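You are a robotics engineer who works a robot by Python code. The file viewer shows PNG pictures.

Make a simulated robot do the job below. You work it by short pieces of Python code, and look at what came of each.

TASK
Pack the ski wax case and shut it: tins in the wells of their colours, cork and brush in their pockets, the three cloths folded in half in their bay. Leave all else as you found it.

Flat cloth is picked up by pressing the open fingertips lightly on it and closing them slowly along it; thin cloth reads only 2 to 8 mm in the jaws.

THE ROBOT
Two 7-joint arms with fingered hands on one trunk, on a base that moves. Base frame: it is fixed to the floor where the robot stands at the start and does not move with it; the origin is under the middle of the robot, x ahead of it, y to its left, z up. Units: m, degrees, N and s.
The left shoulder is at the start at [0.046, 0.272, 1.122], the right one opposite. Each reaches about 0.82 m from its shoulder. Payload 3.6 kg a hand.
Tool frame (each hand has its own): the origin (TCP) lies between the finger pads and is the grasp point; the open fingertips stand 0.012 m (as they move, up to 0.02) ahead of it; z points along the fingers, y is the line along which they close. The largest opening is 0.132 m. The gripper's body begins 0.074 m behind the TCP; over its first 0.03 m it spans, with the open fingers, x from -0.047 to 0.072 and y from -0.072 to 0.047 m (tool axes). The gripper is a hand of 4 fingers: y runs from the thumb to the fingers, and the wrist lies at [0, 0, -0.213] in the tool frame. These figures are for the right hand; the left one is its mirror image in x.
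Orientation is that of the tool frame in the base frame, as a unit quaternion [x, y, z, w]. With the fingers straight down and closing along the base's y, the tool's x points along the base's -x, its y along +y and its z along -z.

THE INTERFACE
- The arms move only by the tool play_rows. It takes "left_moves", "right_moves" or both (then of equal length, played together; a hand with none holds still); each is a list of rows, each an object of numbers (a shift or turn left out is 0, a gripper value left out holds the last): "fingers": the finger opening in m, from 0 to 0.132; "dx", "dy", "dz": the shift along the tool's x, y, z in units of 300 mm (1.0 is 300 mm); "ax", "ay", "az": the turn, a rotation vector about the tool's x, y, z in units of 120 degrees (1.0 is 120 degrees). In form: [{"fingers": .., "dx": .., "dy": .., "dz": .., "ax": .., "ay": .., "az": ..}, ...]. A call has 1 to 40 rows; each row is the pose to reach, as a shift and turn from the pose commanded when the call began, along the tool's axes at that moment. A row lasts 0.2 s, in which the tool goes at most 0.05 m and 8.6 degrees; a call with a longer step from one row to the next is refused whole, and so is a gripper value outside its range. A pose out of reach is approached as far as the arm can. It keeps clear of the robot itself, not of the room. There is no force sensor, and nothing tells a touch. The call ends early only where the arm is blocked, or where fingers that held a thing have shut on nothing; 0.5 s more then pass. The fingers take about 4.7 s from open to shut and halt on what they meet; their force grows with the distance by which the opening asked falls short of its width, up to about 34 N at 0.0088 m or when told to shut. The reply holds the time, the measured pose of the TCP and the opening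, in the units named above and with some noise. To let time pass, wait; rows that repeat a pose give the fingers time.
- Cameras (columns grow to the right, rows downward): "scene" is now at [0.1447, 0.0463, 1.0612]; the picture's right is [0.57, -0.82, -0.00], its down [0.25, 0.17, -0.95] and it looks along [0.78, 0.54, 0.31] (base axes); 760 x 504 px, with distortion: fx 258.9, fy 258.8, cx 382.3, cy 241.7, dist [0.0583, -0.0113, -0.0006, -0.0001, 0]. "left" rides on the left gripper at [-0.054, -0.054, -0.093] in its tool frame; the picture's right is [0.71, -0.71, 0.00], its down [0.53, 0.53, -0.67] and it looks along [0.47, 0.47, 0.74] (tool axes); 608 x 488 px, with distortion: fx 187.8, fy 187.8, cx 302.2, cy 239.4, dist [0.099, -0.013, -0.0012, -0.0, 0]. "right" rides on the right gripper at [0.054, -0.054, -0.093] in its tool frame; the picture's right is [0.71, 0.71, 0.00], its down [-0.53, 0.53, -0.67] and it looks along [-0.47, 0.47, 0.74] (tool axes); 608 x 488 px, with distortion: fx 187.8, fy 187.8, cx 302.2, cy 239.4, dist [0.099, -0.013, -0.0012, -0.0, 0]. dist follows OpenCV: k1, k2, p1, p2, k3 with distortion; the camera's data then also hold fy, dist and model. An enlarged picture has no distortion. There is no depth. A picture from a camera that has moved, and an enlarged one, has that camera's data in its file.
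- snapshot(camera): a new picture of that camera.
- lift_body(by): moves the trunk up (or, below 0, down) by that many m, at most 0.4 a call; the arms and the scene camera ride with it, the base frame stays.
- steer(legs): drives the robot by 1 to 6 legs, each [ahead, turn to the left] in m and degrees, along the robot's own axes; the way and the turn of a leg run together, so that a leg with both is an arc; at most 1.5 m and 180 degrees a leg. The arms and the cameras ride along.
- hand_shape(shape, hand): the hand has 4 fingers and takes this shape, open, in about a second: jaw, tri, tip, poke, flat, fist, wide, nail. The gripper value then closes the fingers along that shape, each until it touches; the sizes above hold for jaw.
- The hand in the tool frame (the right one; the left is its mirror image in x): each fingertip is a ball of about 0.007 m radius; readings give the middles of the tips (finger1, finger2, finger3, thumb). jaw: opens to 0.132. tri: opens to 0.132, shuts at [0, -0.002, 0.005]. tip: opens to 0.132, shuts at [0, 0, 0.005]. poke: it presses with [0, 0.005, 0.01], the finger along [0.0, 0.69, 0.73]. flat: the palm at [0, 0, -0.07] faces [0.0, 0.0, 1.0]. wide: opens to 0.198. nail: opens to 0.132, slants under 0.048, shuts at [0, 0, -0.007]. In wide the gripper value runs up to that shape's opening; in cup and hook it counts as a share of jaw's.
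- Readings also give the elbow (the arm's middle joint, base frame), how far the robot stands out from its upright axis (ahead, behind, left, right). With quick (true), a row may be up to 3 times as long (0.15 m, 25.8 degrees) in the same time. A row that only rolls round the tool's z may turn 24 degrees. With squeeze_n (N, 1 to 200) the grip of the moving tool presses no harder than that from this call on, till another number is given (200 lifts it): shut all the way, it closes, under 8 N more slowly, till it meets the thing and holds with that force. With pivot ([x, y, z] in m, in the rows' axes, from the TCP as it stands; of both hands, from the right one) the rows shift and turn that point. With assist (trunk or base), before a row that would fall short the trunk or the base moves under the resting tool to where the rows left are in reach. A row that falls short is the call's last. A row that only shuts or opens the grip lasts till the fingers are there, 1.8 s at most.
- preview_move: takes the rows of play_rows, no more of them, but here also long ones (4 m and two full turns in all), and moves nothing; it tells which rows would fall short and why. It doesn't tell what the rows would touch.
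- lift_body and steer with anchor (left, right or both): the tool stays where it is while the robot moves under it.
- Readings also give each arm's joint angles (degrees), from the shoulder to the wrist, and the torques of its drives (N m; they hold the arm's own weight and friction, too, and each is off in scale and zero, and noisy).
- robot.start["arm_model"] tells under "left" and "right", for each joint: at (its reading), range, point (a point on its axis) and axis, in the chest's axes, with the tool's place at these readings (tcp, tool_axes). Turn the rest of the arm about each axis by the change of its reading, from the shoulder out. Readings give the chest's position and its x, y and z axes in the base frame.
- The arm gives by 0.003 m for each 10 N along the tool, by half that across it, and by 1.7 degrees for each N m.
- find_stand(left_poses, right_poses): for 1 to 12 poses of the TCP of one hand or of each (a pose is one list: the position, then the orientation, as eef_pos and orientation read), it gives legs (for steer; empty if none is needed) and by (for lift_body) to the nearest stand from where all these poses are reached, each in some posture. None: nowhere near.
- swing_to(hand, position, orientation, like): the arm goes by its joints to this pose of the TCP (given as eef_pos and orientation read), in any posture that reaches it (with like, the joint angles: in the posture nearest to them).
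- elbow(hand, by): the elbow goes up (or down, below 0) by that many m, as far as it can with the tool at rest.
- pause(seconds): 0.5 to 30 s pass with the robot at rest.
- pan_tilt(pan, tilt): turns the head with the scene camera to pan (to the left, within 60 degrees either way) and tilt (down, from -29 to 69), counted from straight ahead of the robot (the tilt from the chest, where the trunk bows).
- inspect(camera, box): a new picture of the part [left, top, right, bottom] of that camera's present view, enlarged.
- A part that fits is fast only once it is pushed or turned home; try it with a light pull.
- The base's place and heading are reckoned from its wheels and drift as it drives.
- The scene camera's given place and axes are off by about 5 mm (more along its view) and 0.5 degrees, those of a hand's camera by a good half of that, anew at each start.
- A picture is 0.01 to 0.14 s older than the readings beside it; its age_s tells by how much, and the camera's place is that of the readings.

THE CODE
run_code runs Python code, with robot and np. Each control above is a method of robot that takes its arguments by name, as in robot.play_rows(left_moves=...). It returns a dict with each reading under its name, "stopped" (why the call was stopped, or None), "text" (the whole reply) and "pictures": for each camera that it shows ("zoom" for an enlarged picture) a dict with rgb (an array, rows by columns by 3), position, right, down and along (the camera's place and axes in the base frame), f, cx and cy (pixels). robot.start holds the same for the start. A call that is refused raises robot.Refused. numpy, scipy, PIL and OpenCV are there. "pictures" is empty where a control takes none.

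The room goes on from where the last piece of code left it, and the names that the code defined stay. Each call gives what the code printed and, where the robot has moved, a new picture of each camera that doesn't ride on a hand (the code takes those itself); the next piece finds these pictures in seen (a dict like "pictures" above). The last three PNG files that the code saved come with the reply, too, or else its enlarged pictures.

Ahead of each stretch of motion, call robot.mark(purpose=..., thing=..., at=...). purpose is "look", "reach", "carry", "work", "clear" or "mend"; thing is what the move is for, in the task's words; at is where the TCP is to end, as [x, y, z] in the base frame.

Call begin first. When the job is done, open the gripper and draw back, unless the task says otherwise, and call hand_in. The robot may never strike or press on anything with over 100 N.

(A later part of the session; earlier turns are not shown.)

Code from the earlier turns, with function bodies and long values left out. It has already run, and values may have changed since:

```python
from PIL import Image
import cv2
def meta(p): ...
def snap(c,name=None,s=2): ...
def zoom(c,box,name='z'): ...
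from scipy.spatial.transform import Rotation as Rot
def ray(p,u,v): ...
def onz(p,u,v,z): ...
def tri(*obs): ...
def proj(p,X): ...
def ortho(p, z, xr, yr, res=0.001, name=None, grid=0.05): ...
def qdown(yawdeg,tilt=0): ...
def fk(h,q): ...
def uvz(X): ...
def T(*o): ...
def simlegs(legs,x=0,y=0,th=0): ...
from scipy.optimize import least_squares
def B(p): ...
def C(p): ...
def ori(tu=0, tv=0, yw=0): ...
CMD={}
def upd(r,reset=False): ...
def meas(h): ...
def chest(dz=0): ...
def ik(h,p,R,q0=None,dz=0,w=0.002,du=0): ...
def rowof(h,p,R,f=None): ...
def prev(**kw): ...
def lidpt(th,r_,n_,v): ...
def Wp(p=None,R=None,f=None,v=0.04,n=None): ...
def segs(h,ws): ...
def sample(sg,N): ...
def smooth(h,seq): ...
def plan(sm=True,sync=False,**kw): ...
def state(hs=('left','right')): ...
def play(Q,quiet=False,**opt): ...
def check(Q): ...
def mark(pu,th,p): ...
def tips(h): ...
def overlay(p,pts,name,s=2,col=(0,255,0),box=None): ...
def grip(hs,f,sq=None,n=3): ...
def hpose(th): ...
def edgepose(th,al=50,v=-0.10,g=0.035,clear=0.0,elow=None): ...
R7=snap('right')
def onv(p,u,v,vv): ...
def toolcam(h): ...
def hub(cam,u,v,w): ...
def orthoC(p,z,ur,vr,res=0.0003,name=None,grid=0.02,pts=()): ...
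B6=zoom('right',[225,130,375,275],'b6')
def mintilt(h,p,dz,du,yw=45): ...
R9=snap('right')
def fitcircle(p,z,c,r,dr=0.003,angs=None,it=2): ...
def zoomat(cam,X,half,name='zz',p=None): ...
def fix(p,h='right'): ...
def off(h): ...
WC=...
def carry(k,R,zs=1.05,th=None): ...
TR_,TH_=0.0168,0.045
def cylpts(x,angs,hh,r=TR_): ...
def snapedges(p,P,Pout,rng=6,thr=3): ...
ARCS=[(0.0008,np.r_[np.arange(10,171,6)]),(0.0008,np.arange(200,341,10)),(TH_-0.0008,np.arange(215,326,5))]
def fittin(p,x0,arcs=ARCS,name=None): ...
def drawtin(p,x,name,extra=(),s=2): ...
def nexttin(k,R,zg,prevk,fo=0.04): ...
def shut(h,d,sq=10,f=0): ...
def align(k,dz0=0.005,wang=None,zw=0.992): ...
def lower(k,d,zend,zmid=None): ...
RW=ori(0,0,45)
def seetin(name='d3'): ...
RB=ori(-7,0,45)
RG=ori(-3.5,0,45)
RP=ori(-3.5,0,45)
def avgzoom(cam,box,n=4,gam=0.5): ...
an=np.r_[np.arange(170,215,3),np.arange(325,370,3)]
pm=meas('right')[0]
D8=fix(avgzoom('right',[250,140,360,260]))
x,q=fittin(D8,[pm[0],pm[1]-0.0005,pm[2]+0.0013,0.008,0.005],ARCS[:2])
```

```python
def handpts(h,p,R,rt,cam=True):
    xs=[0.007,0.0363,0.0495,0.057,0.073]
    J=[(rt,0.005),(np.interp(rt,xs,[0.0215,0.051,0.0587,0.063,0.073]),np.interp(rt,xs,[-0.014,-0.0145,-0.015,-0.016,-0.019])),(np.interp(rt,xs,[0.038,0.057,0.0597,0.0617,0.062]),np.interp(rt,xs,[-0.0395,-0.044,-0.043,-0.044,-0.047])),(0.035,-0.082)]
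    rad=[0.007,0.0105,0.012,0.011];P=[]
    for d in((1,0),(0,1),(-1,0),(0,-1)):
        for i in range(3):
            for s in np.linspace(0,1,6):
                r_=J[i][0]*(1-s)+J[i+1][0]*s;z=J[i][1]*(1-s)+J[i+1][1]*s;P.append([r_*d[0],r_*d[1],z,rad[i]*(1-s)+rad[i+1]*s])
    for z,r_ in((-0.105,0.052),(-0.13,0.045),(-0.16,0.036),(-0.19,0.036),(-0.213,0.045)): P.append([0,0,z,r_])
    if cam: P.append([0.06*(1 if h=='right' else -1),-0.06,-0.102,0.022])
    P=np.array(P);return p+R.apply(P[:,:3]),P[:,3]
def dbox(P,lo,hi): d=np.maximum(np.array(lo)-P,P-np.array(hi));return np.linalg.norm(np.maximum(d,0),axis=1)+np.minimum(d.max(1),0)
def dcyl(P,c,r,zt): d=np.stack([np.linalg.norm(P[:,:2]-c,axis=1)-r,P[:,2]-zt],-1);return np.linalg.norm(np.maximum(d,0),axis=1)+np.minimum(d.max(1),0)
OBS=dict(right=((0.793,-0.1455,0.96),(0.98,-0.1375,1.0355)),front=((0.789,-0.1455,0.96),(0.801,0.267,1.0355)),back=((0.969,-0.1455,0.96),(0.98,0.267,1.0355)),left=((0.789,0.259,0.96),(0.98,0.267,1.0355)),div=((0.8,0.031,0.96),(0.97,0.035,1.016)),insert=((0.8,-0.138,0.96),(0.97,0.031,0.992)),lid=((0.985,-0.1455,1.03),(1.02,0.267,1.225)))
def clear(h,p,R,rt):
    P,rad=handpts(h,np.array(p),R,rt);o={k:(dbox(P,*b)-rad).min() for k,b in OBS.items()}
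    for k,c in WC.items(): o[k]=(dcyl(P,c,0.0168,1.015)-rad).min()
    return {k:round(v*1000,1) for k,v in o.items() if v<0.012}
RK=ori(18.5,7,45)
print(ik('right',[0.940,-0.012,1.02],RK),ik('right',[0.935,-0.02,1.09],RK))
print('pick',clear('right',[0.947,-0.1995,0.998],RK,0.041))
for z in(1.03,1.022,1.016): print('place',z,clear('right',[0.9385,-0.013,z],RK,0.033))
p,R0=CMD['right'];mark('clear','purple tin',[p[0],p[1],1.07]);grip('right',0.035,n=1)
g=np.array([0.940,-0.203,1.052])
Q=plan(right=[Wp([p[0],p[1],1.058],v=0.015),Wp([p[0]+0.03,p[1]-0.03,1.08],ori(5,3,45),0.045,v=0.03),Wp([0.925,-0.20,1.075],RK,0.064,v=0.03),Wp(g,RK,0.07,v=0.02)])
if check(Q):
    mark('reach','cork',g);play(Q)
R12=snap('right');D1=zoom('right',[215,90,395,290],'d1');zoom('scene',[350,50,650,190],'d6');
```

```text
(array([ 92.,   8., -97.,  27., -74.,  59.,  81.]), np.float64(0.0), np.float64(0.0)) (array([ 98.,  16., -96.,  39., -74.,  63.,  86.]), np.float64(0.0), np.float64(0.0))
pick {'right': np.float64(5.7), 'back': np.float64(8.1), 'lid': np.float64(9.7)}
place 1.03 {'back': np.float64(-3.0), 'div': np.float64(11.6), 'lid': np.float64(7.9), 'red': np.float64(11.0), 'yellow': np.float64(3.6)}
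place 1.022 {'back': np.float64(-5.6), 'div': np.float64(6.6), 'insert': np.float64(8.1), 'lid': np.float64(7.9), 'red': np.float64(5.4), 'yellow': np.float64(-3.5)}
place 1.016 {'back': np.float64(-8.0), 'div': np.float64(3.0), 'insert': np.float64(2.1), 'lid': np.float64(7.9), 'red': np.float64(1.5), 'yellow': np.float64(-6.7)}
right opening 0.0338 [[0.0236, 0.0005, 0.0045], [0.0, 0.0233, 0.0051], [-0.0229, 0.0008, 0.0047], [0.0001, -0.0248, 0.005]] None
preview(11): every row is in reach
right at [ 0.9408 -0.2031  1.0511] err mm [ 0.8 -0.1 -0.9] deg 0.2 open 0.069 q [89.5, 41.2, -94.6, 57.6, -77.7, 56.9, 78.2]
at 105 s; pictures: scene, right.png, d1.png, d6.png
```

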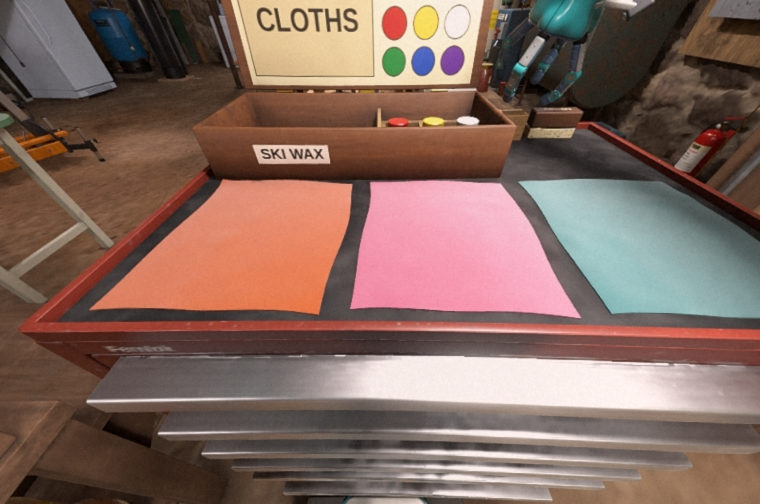

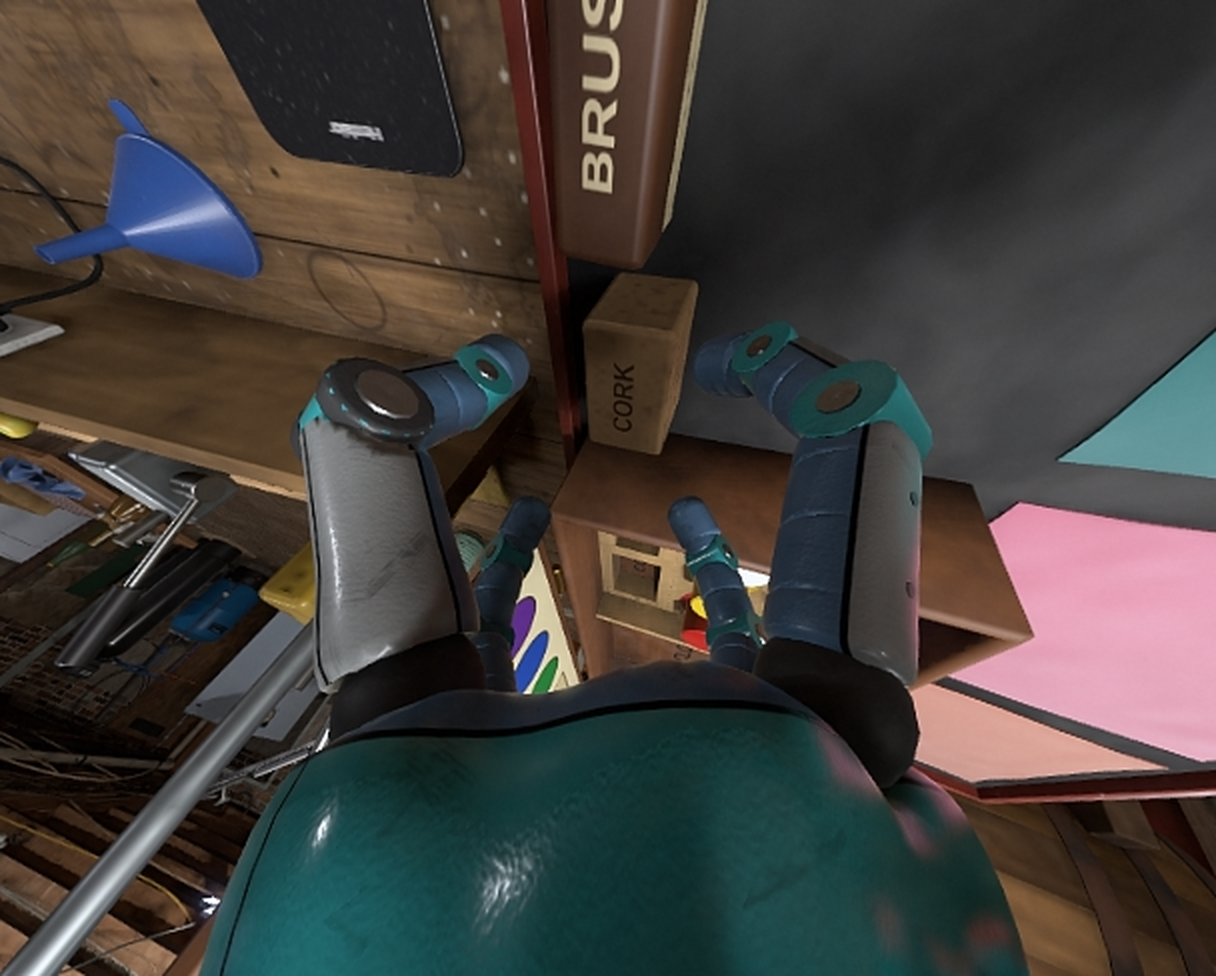

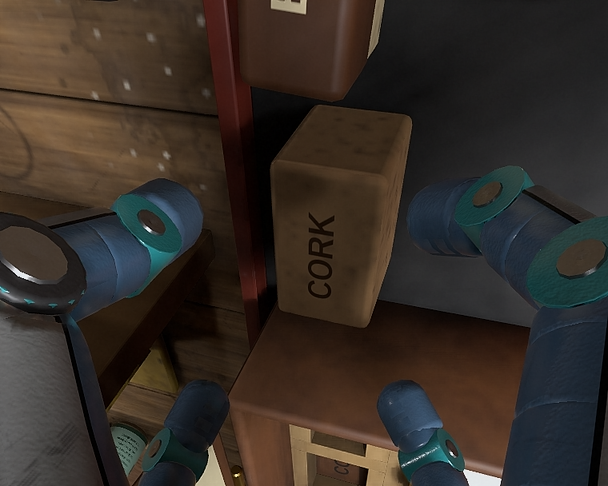

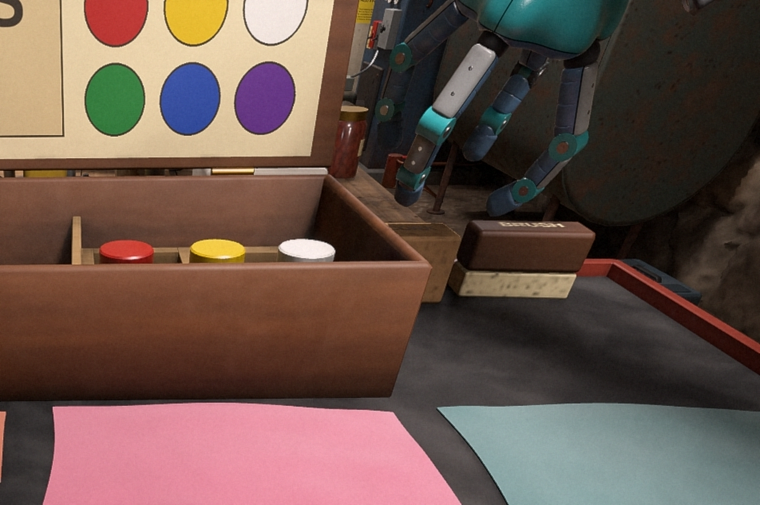

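```python
D9=avgzoom('right',[270,120,370,240],2,0.6)
a=orthoC(fix(D9),1.0075,(0.915,0.985),(-0.24,-0.15),0.00015,None,0.01)
b=orthoC(fix(R9),1.0075,(0.915,0.985),(-0.24,-0.15),0.00015,None,0.01)
Image.fromarray(np.hstack([a,b])).save('o1.png')
def bright(p,g=0.6): q=dict(p);q['rgb']=(255*(p['rgb']/255.)**g).astype(np.uint8);return q
a=orthoC(bright(fix(B6)),0.992,(0.90,0.99),(-0.15,0.05),0.0002,None,0.01);b=orthoC(bright(fix(R7)),0.992,(0.90,0.99),(-0.15,0.05),0.0002,None,0.01)
Image.fromarray(np.vstack([a,b])).save('o2.png')
D10=avgzoom('right',[265,240,365,330],2,0.6)
orthoC(fix(D10),0.992,(0.90,0.99),(-0.1,0.05),0.0002,'o3',0.01)
print('white calib',clear('right',[0.8834,-0.1029-0.003,1.0282],RW,0.0237),'blue',clear('right',[0.8311,-0.0507,1.0319],RB,0.024),'green',clear('right',[0.8279,0.0026,1.0325],RG,0.024),'purple',clear('right',[0.83,-0.1048,1.0334],RP,0.0237))
```

```text
white calib {'right': np.float64(-2.5), 'white': np.float64(3.0)} blue {'front': np.float64(0.7), 'blue': np.float64(5.3)} green {'front': np.float64(-2.6), 'div': np.float64(8.5), 'green': np.float64(6.4)} purple {'right': np.float64(0.4), 'front': np.float64(-0.4), 'purple': np.float64(7.1)}
at 105 s; pictures: o2.png, zz.png, o3.png
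```

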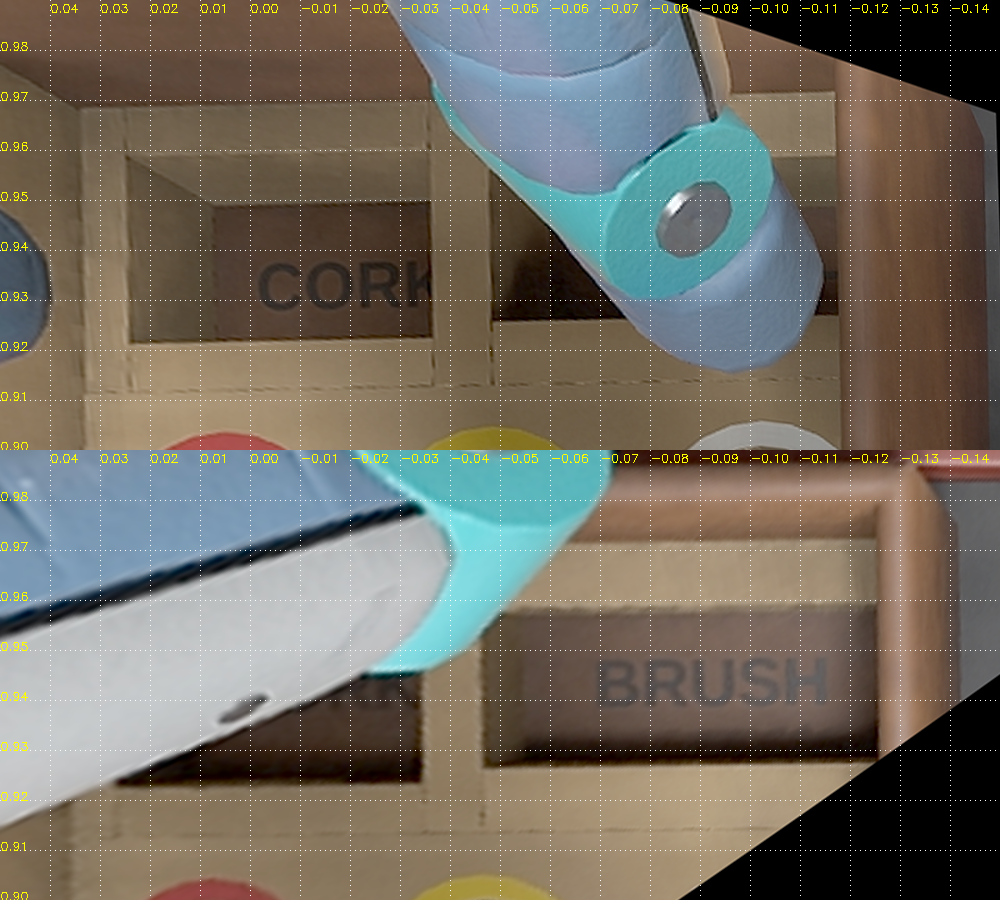

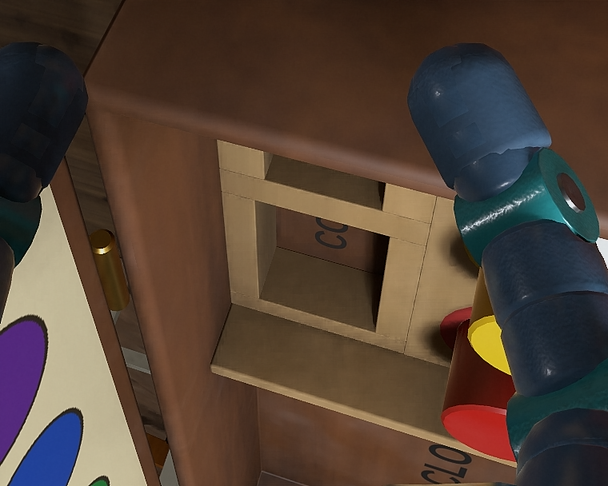

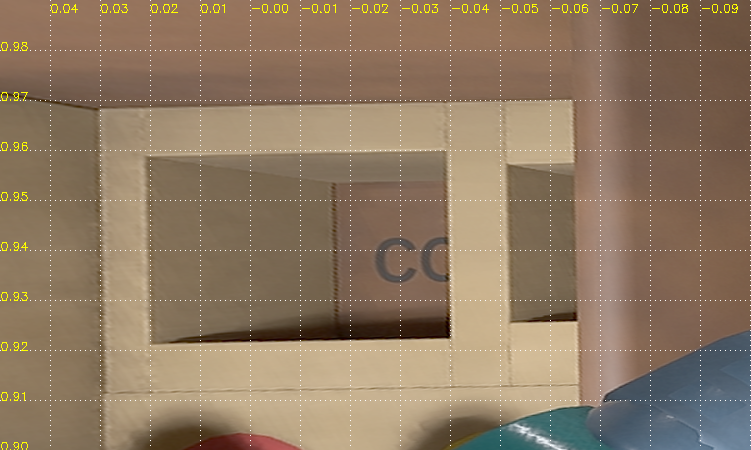

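View /workdir/runs/start0/o1.png

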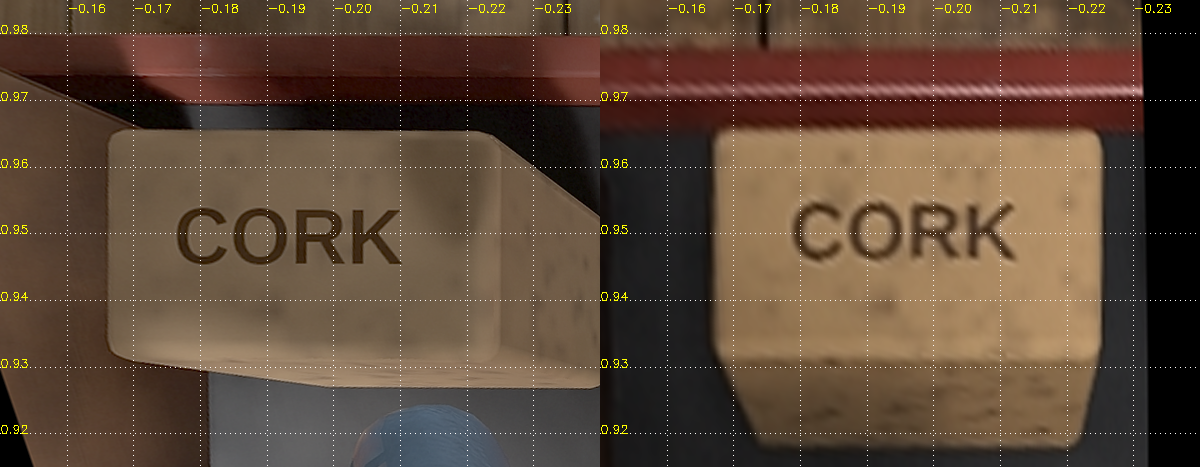

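```python
WC.update(yellow=np.array([0.8815,-0.0505]),red=np.array([0.8803,0.0033]),white=np.array([0.8826,-0.1045]),blue=np.array([0.8286,-0.0513]),green=np.array([0.8275,0.003]))
def mind(h,p,R,rt):
    c=clear(h,p,R,rt);return (min(c.values()) if c else 12),c
def graspat(c,top,half,R,dv,depth=0.005,pad=0.003):
    # returns TCP, finger radius so that the four tips sit on the two long faces, highest tip 'depth' under the top
    D=R.apply([[1,0,0],[0,1,0],[-1,0,0],[0,-1,0]]);r=(half+0.007-pad)/np.mean(abs(D[:,0]))
    mid=np.array([c[0],c[1]+dv,top-depth-r*D[:,2].max()]);return mid-R.apply([0,0,0.005]),r
def placeat(c,top,half,pg,R,pk,de,ins,H=0.045,gap=0.0003):
    # object turned by de (top toward the robot); near bottom edge 'ins' under the mouth
    Rd=Rot.from_rotvec(np.radians([0,-de,0]));Rd=Rot.from_euler('z',pk[2],degrees=True)*Rd
    bc=np.array([c[0],c[1],top-H]);zb=0.992-ins+half*np.sin(np.radians(de))
    nb=np.array([pk[0]+0.5*ins*np.sin(np.radians(de)),pk[1],zb]);return nb+Rd.apply(pg-bc),Rd*R
cork=(0.948,-0.1955);res=[]
for a0 in(10,13,16,19):
  for tv in(0,3,6):
    for dv in(-0.002,-0.005):
      R=ori(a0,tv,45);pg,r=graspat(cork,1.0095,0.017,R,dv,0.006)
      m0=mind('right',pg,R,r+0.010)[0]
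      for de in(0,4,8,12):
        for ins in(0.002,0.005,0.008):
          pp,Rp=placeat(cork,1.0095,0.017,pg,R,(0.9407,-0.0097,1.2),de,ins)
          m,c=mind('right',pp,Rp,r+0.0045);res.append((round(m,1),m0,a0,tv,dv,de,ins,c,pg,R,pp,Rp))
for ins in(0.002,0.005,0.008):
    n=0
    for t in sorted([t for t in res if t[6]==ins and t[1]>1],key=lambda t:-t[0]):
        q1=ik('right',t[8],t[9],[88,35,-95,40,-75,65,70]);q2=ik('right',t[10],t[11],[92,8,-97,35,-74,59,81])
        if q1[1]<0.3 and q2[1]<0.3 and q2[0][3]>20 and q1[0][3]>20:
            print(t[:7],{k:float(v) for k,v in t[7].items() if v<5},q1[0][3],q2[0][3]);n+=1
            if n>4:break
```

```text
(np.float64(3.6), np.float64(3.1), 10, 0, -0.005, 12, 0.002) {'red': 4.4, 'yellow': 3.6} 27.0 39.0
(np.float64(1.8), np.float64(2.2), 10, 3, -0.002, 12, 0.002) {'back': 3.9, 'yellow': 1.8} 27.0 41.0
(np.float64(1.8), np.float64(2.2), 13, 0, -0.005, 8, 0.002) {'back': 1.8, 'red': 4.8, 'yellow': 3.3} 38.0 34.0
(np.float64(1.5), np.float64(5.2), 10, 3, -0.005, 12, 0.002) {'back': 3.9, 'red': 4.4, 'yellow': 1.5} 28.0 41.0
(np.float64(1.4), np.float64(3.1), 10, 0, -0.005, 8, 0.002) {'back': 1.4} 27.0 21.0
(np.float64(1.1), np.float64(3.1), 10, 0, -0.005, 12, 0.005) {'back': 4.0, 'red': 2.4, 'yellow': 1.1} 27.0 38.0
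(np.float64(0.8), np.float64(2.2), 13, 0, -0.005, 8, 0.005) {'back': 0.8, 'red': 2.7, 'yellow': 0.9} 38.0 33.0
(np.float64(-0.6), np.float64(2.2), 10, 3, -0.002, 12, 0.005) {'back': 2.9, 'red': 3.4, 'yellow': -0.6} 27.0 40.0
(np.float64(-1.0), np.float64(5.2), 10, 3, -0.005, 12, 0.005) {'back': 2.8, 'red': 2.5, 'yellow': -1.0} 28.0 41.0
(np.float64(-1.0), np.float64(1.6), 13, 3, -0.002, 8, 0.005) {'back': -0.6, 'red': 3.8, 'yellow': -1.0} 38.0 36.0
(np.float64(-1.5), np.float64(3.1), 10, 0, -0.005, 12, 0.008) {'back': 3.0, 'red': 0.3, 'yellow': -1.5} 27.0 38.0
(np.float64(-1.5), np.float64(2.2), 13, 0, -0.005, 8, 0.008) {'back': -0.4, 'div': 4.6, 'red': 0.8, 'yellow': -1.5} 38.0 33.0
(np.float64(-2.2), np.float64(2.2), 10, 3, -0.002, 8, 0.008) {'back': -2.2, 'red': 3.8, 'yellow': -0.7} 27.0 24.0
(np.float64(-2.2), np.float64(5.2), 10, 3, -0.005, 8, 0.008) {'back': -2.2, 'red': 2.8, 'yellow': -0.9} 28.0 26.0
(np.float64(-3.1), np.float64(2.2), 10, 3, -0.002, 12, 0.008) {'back': 1.6, 'div': 4.7, 'red': 1.4, 'yellow': -3.1} 27.0 40.0
at 105 s; pictures: none, as the robot has not moved
```

```python
RK=ori(10.5,2,45);pg,rk=graspat(cork,1.0095,0.017,RK,-0.002,0.0062);print(pg,rk)
fo=2*(rk+0.010-0.007);print(fo,clear('right',pg,RK,rk+0.010),clear('right',pg+[0,-0.002,0.03],RK,rk+0.010))
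g=pg-off('right')
Q=plan(right=[Wp(g+[0,-0.002,0.03],RK,fo,v=0.014),Wp(g,v=0.012)])
if check(Q):
    mark('reach','cork',g);play(Q)
D1=fix(avgzoom('right',[235,130,385,290],2,0.6))
def boxpts(c,half,H,R=None):
    R=R or Rot.identity();E=[];s=np.linspace(-1,1,25)
    for z in(0,-H):
        for a in(-1,1):
            E+=[[a*half[0],t*half[1],z] for t in s]+[[t*half[0],a*half[1],z] for t in s]
    for a in(-1,1):
        for b in(-1,1): E+=[[a*half[0],b*half[1],-H*(t+1)/2] for t in s]
    return np.array(c)+R.apply(E)
def drawpts(p,Ps,name,s=2):
    im=cv2.resize(p['rgb'],None,fx=s,fy=s,interpolation=cv2.INTER_CUBIC)
    for P,col in zip(Ps,[(0,255,0),(255,0,255),(255,255,0)]):
        for u,v in (proj(p,B(P))+0.5)*s-0.5: cv2.circle(im,(int(round(u)),int(round(v))),1,col,-1)
    Image.fromarray(im).save(name+'.png')
drawpts(D1,[boxpts([*cork,1.0095],(0.017,0.0285),0.045),tips('right')],'d1');print(tips('right').mean(0))
```

```text
[ 0.94708901 -0.19767352  1.00358072] 0.030204205642926713
0.06640841128585342 {'right': np.float64(1.5), 'back': np.float64(3.4), 'lid': np.float64(2.2)} {'right': np.float64(7.8), 'lid': np.float64(4.1)}
preview(6): every row is in reach
right at [ 0.9475 -0.197   1.0039] err mm [ 1.2  0.5 -0.6] deg 0.3 open 0.067 q [85.8, 25.5, -94.1, 30.9, -73.8, 66.8, 65.5]
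[ 0.94843434 -0.19675713  0.99851322]
at 106 s; pictures: scene, zz.png, d1.png
```

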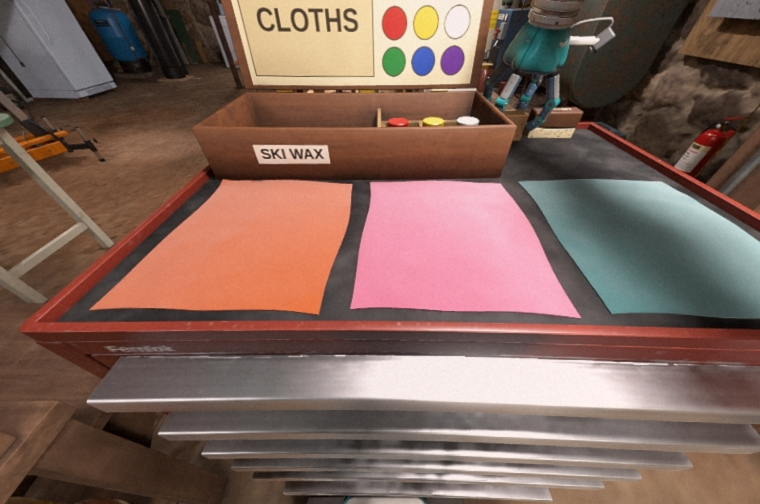

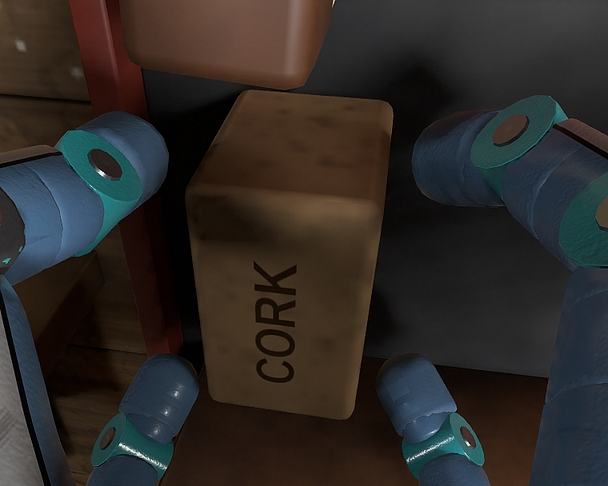

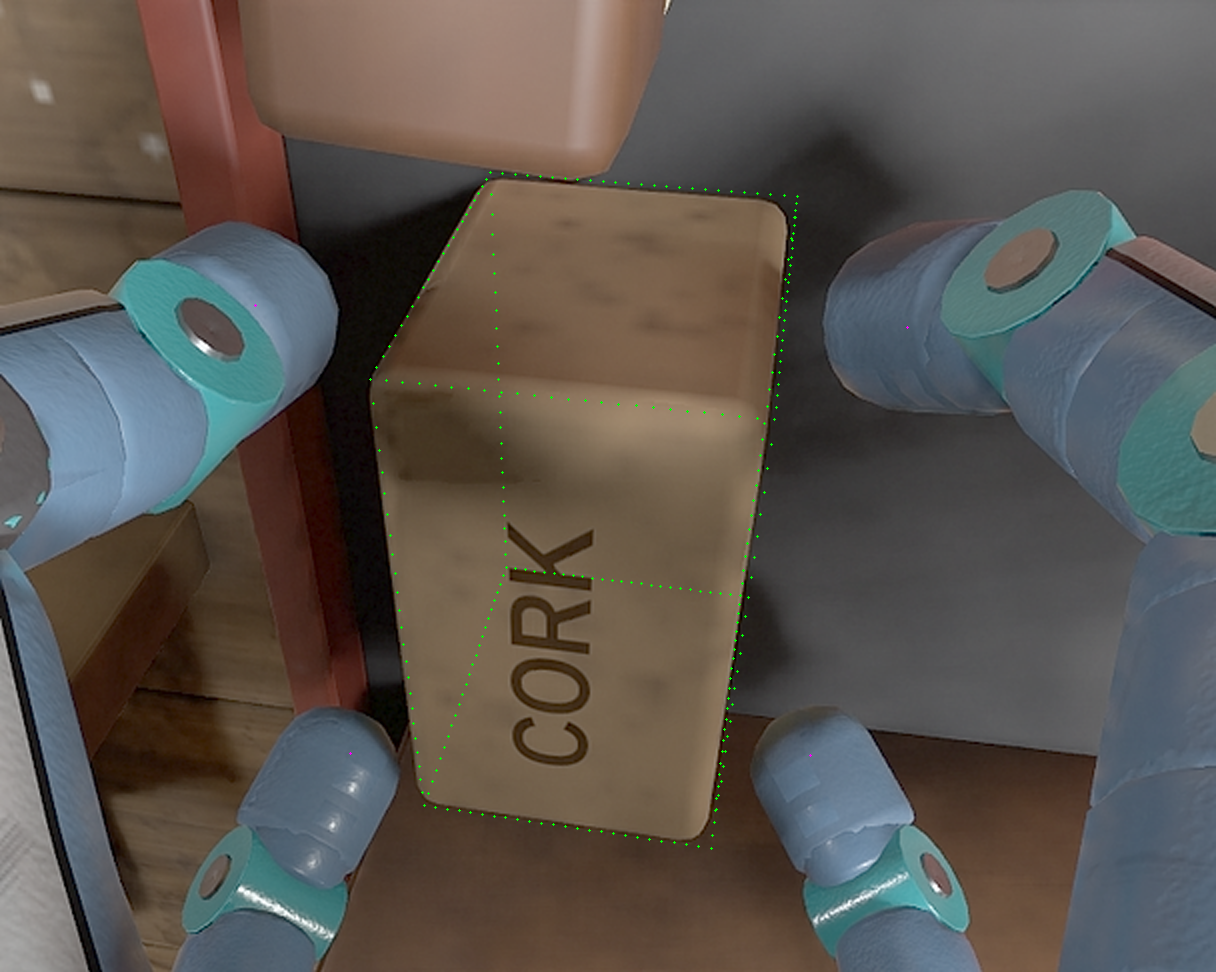

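```python
grip('right',0,10,n=1)
D2=fix(avgzoom('right',[235,130,385,290],2,0.6))
drawpts(D2,[boxpts([cork[0]+0.0004,cork[1],1.0095],(0.017,0.0285),0.045),tips('right')],'d1');print(tips('right'))
```

```text
right opening 0.0498 [[0.0323, -0.0004, 0.0047], [-0.0003, 0.0313, 0.0049], [-0.0304, 0.0, 0.0052], [0.0, -0.0305, 0.0045]] None
[[ 0.92640227 -0.22016469  0.99429529]
 [ 0.92673436 -0.17472331  0.99592639]
 [ 0.96948241 -0.17554805  1.00352332]
 [ 0.96973693 -0.21860601  1.00260301]]
at 108 s; pictures: scene, zz.png, d1.png
```

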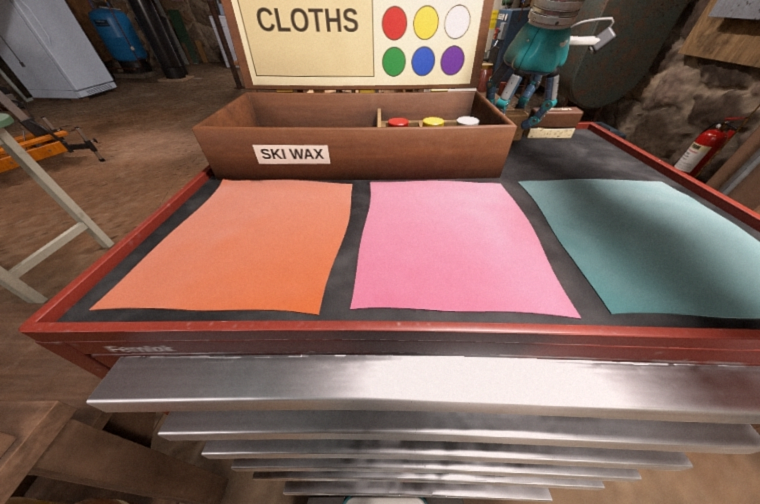

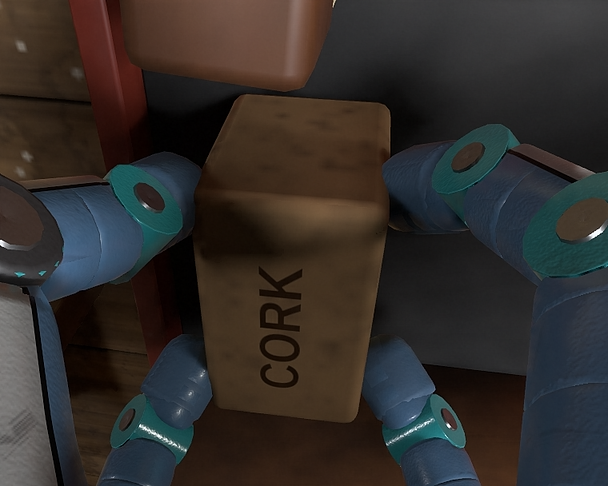

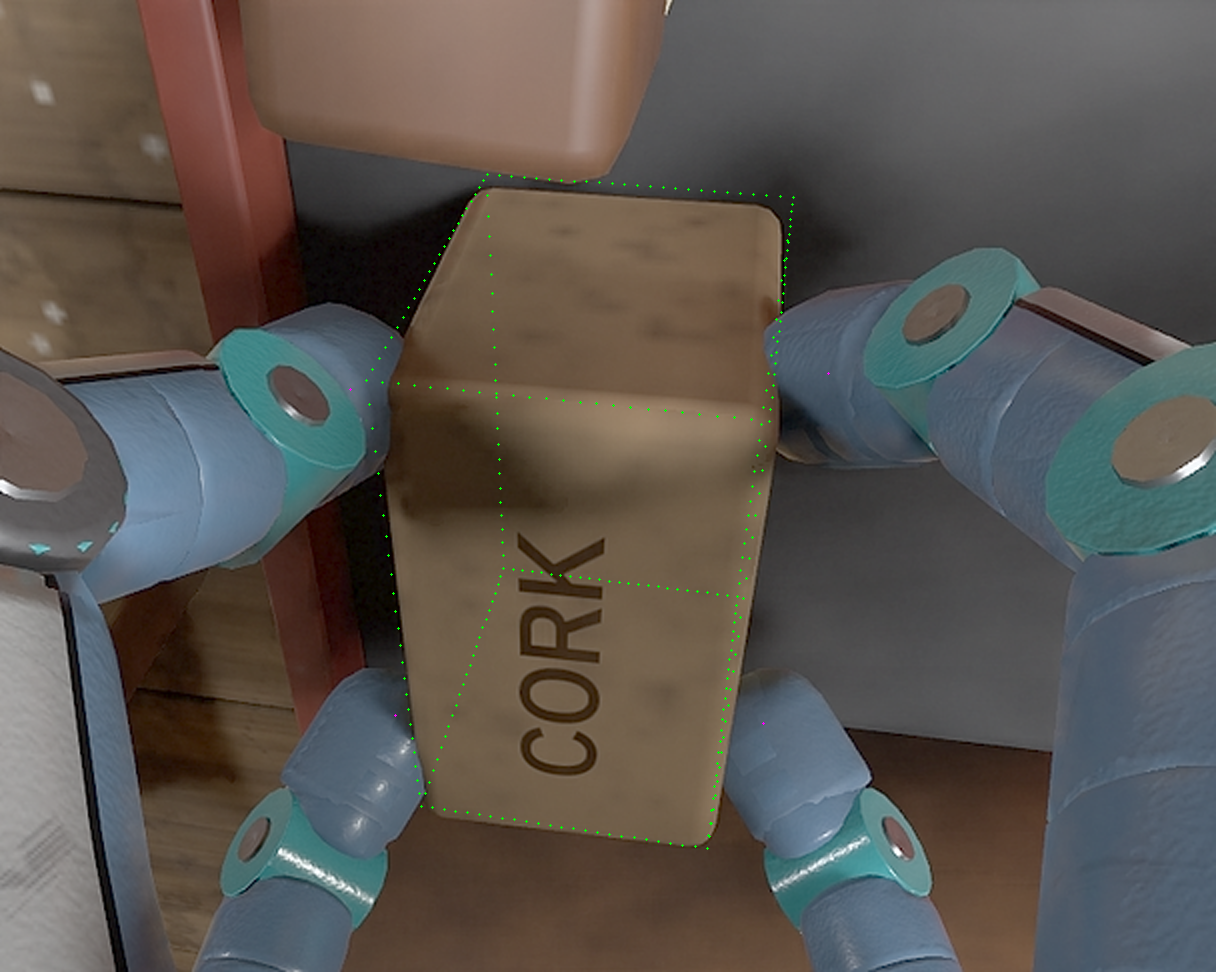

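```python
pgm=meas('right')[0]
pp,Rp=placeat((cork[0]+0.0009,cork[1]+0.0007),1.0095,0.017,pgm,RK,(0.9407,-0.0097,1.2),9,0.004);print(pp)
hov=pp+[-0.003,0,0.019]-off('right');p=CMD['right'][0]
Q=plan(right=[Wp([p[0]-0.004,p[1]-0.002,1.05],v=0.018),Wp([0.925,-0.185,1.095],ori(14,2,45),v=0.03),Wp([hov[0]-0.005,hov[1]-0.015,1.092],Rp,v=0.035),Wp(hov+[-0.002,0,0.025],v=0.02),Wp(hov,v=0.014)])
if check(Q):
    mark('carry','cork',hov);play(Q)
D2=fix(avgzoom('right',[235,110,385,290],3,0.6))
def fitbox(p,c0,R0,half,H,rr=0.002,edges=None):
    # silhouette/edge fit; rounded edges are approximated by pulling the edge lines in
    def pts(x):
        R=R0*Rot.from_rotvec(x[3:]);c=np.array(c0)+x[:3];s=np.linspace(-0.8,0.8,14);a,b=half[0]-0.3*rr,half[1]-0.3*rr;t,bo=-0.3*rr,-H+0.3*rr
        E=dict(topfar=[[a,k*b,t] for k in s],topnear=[[-a,k*b,t] for k in s],topleft=[[k*a,b,t] for k in s],botright=[[k*a,-b,bo] for k in s],vfar=[[a,-b,(t+bo)/2+k*(t-bo)/2] for k in s],vnear=[[-a,-b,(t+bo)/2+k*(t-bo)/2] for k in s])
        return [proj(p,B(c+R.apply(E[k]))) for k in (edges or E)],[c+R.apply(E[k]) for k in (edges or E)]
    x=np.zeros(6)
    for rng in(10,6,3):
        uv,P=pts(x);obs=[]
        for a,Pk in zip(uv,P):
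            t=a[-1]-a[0];t/=np.linalg.norm(t);n=np.tile([t[1],-t[0]],(len(a),1));E,ok=snapedges(p,Pk,n,rng);obs.append((E,n,ok))
        f=least_squares(lambda x:np.concatenate([((a-E)*n).sum(1)*ok for a,(E,n,ok) in zip(pts(x)[0],obs)]+[x[:3]*300,x[3:]*10]),x,loss='cauchy',f_scale=0.8,x_scale=[1e-3]*3+[0.02]*3);x=f.x
    return np.array(c0)+x[:3],R0*Rot.from_rotvec(x[3:]),np.mean(abs(f.fun)<1.2)
pm,Rm=meas('right');Rd=Rm*RK.inv();c0=pm+Rd.apply(np.array([cork[0]-0.0006,cork[1]+0.0007,1.0095])-pgm);R0=Rd*Rot.from_euler('y',-2,degrees=True)
c,Rb,q=fitbox(D2,c0,R0,(0.017,0.0285),0.045);print(c,c-c0,np.round(Rb.as_euler('xyz',degrees=True),1),q)
def rect(c,half,yw,z): 
    return boxpts([c[0],c[1],z],half,0,Rot.from_euler('z',yw,degrees=True))
drawpts(D2,[boxpts(c,(0.017,0.0285),0.045,Rb),rect((0.9407,-0.0097),(0.01875,0.030),1.1,0.992)],'d1')
print('bottom corners',np.round(c+Rb.apply([[a*0.017,b*0.0285,-0.045] for a in(-1,1) for b in(-1,1)]),4))
```

```text
[ 0.9335737  -0.01228977  1.02936393]
preview(14): every row is in reach
right at [ 0.9307 -0.0122  1.048 ] err mm [ 1.4  0.4 -0.9] deg 0.4 open 0.0498 q [95.2, 11.6, -95.7, 36.8, -81.1, 62.7, 88.6]
[ 0.92908569 -0.0123812   1.0555735 ] [-0.00055866 -0.00259958  0.00205417] [  2.9 -11.7   0.7] 0.8111111111111111
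bottom corners [[ 0.9222 -0.0386  1.0067]
 [ 0.9209  0.0183  1.0095]
 [ 0.9555 -0.0382  1.0136]
 [ 0.9542  0.0187  1.0164]]
at 111 s; pictures: scene, zz.png, d1.png
```

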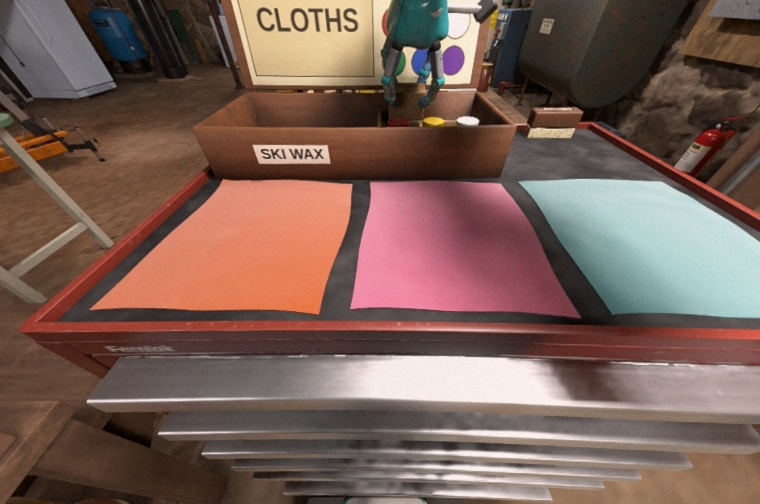

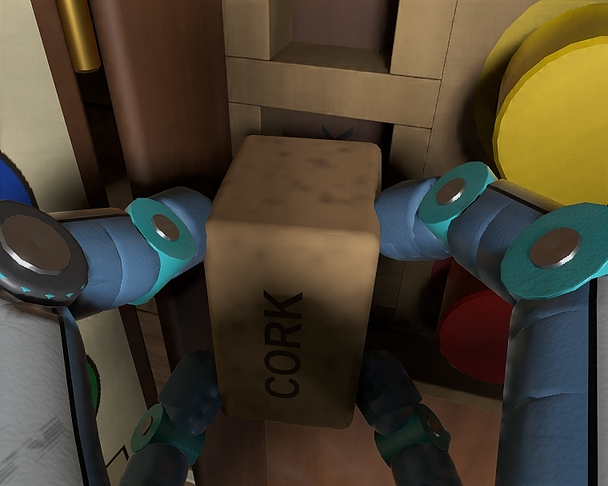

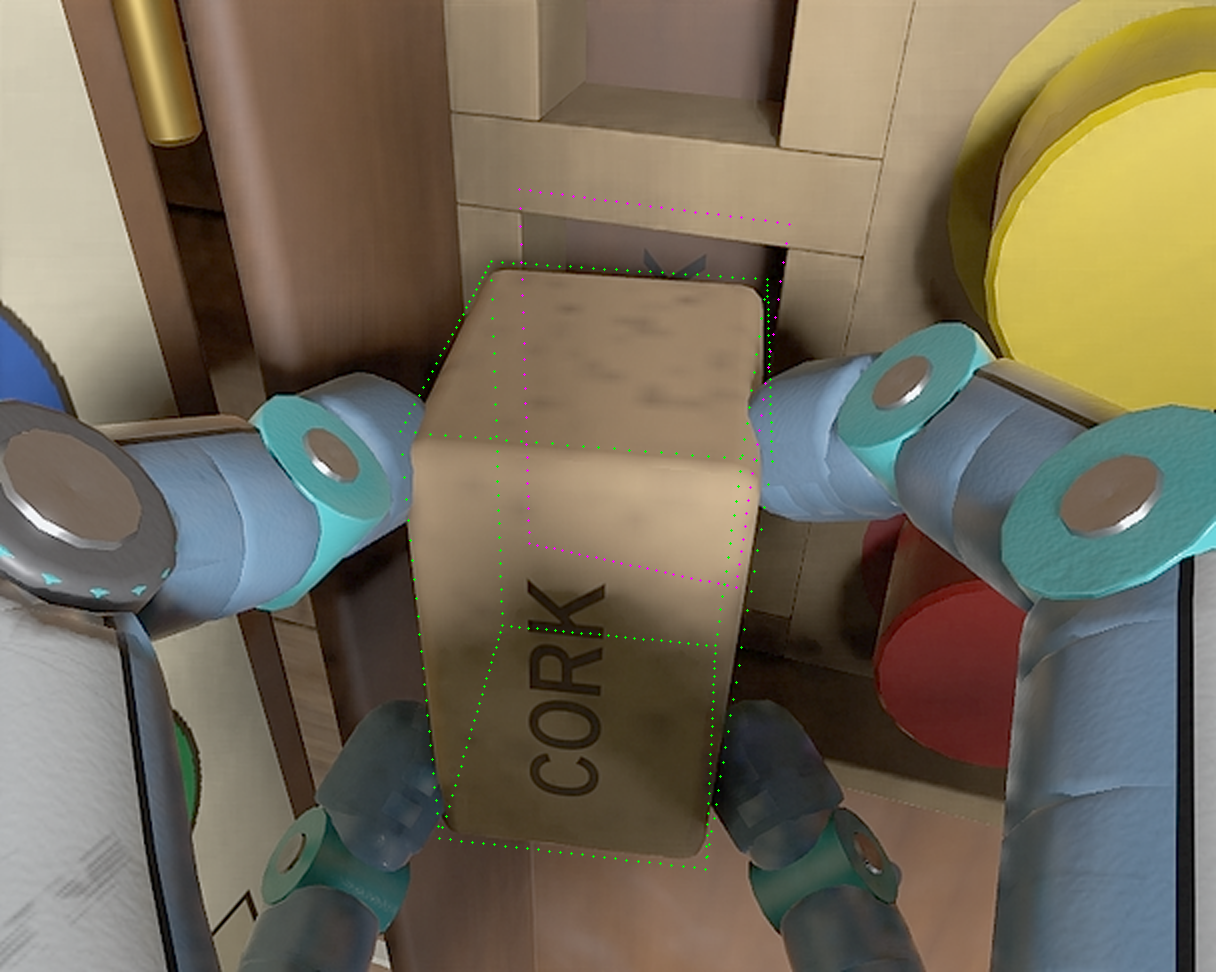

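```python
D6=avgzoom('scene',[365,70,450,135],3,0.6)
drawpts(D6,[boxpts(c0+[0,-0.0045,-0.005],(0.017,0.0285),0.045,R0)],'d6',1)
D3=fix(avgzoom('right',[235,20,385,200],2,0.6))
orthoC(D3,0.992,(0.90,0.98),(-0.15,0.0),0.00015,'o1',0.01)
print(np.round(c0+R0.apply([[a*0.017,b*0.0285,-0.045] for a in(-1,1) for b in(-1,1)]),4))
```

```text
[[ 0.9222 -0.0383  1.006 ]
 [ 0.9207  0.0187  1.0062]
 [ 0.9556 -0.0374  1.0124]
 [ 0.9541  0.0195  1.0127]]
at 111 s; pictures: d6.png, zz.png, o1.png
```

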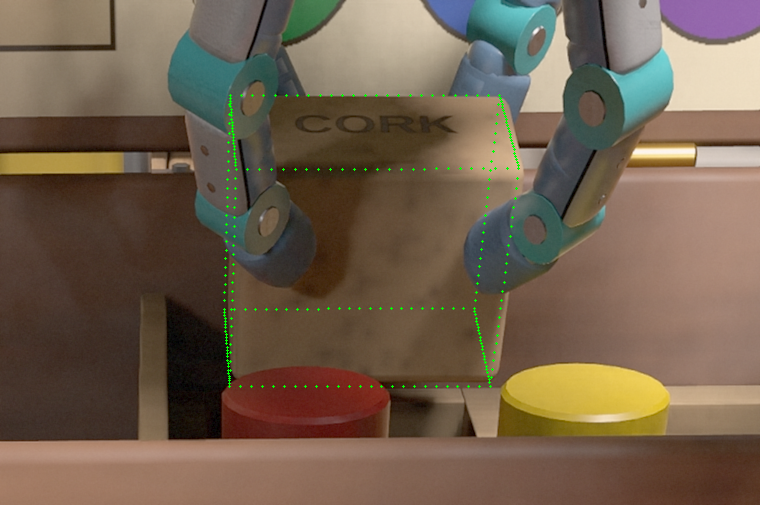

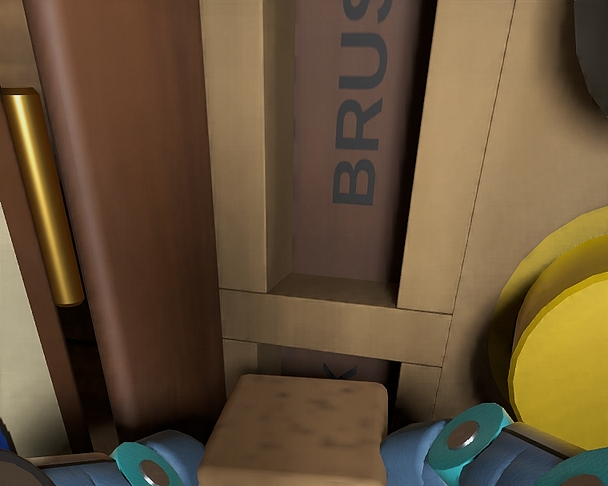

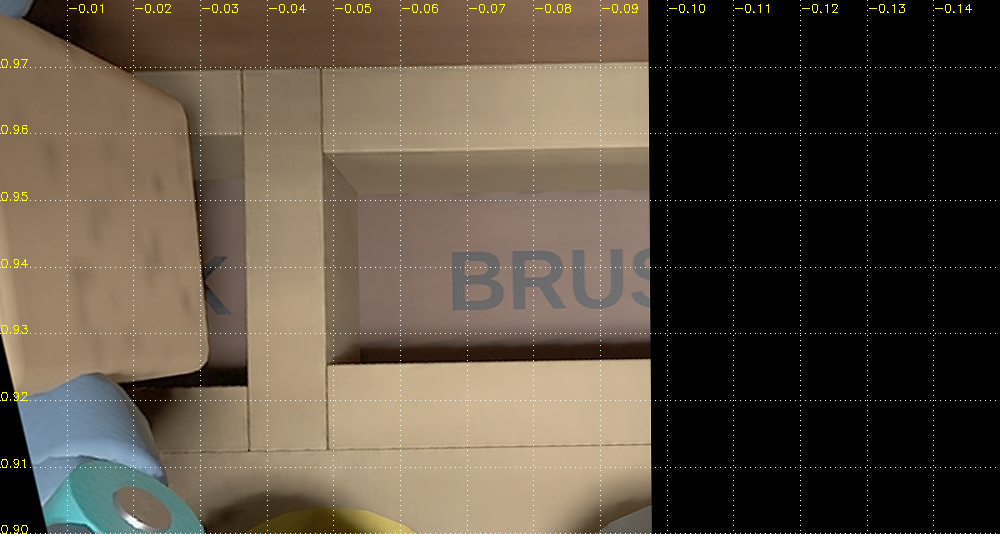

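```python
p=CMD['right'][0];g=p+[0.0026,0.0028,-0.018]
print(clear('right',g+off('right'),Rp,0.031),clear('right',g+off('right'),Rp,0.0355))
mark('carry','cork',g)
play(plan(right=[Wp(p+[0.0022,0.0028,-0.008],v=0.006),Wp(g,v=0.005)]))
D2=fix(avgzoom('right',[235,110,385,290],3,0.6));pm2=meas('right')[0]
drawpts(D2,[boxpts(c0+pm2-pm,(0.017,0.0285),0.045,R0),rect((0.9405,-0.0066),(0.01875,0.03025),1.1,0.992)],'d1')
print(np.round(c0+pm2-pm+R0.apply([[a*0.017,b*0.0285,-0.045] for a in(-1,1) for b in(-1,1)]),4))
D6=zoom('scene',[365,70,450,135],'d6')
```

```text
{'back': np.float64(3.9), 'div': np.float64(8.5), 'red': np.float64(7.7), 'yellow': np.float64(5.4)} {'back': np.float64(1.3), 'div': np.float64(5.6), 'lid': np.float64(11.5), 'red': np.float64(6.3), 'yellow': np.float64(2.4)}
right at [ 0.9328 -0.0095  1.0296] err mm [ 0.9  0.3 -1.3] deg 0.4 open 0.0494 q [93.3, 9.0, -95.8, 32.7, -81.3, 61.6, 86.9]
[[ 0.9243 -0.0356  0.9876]
 [ 0.9228  0.0214  0.9878]
 [ 0.9576 -0.0347  0.994 ]
 [ 0.9562  0.0223  0.9943]]
at 113 s; pictures: scene, zz.png, d1.png, d6.png
```

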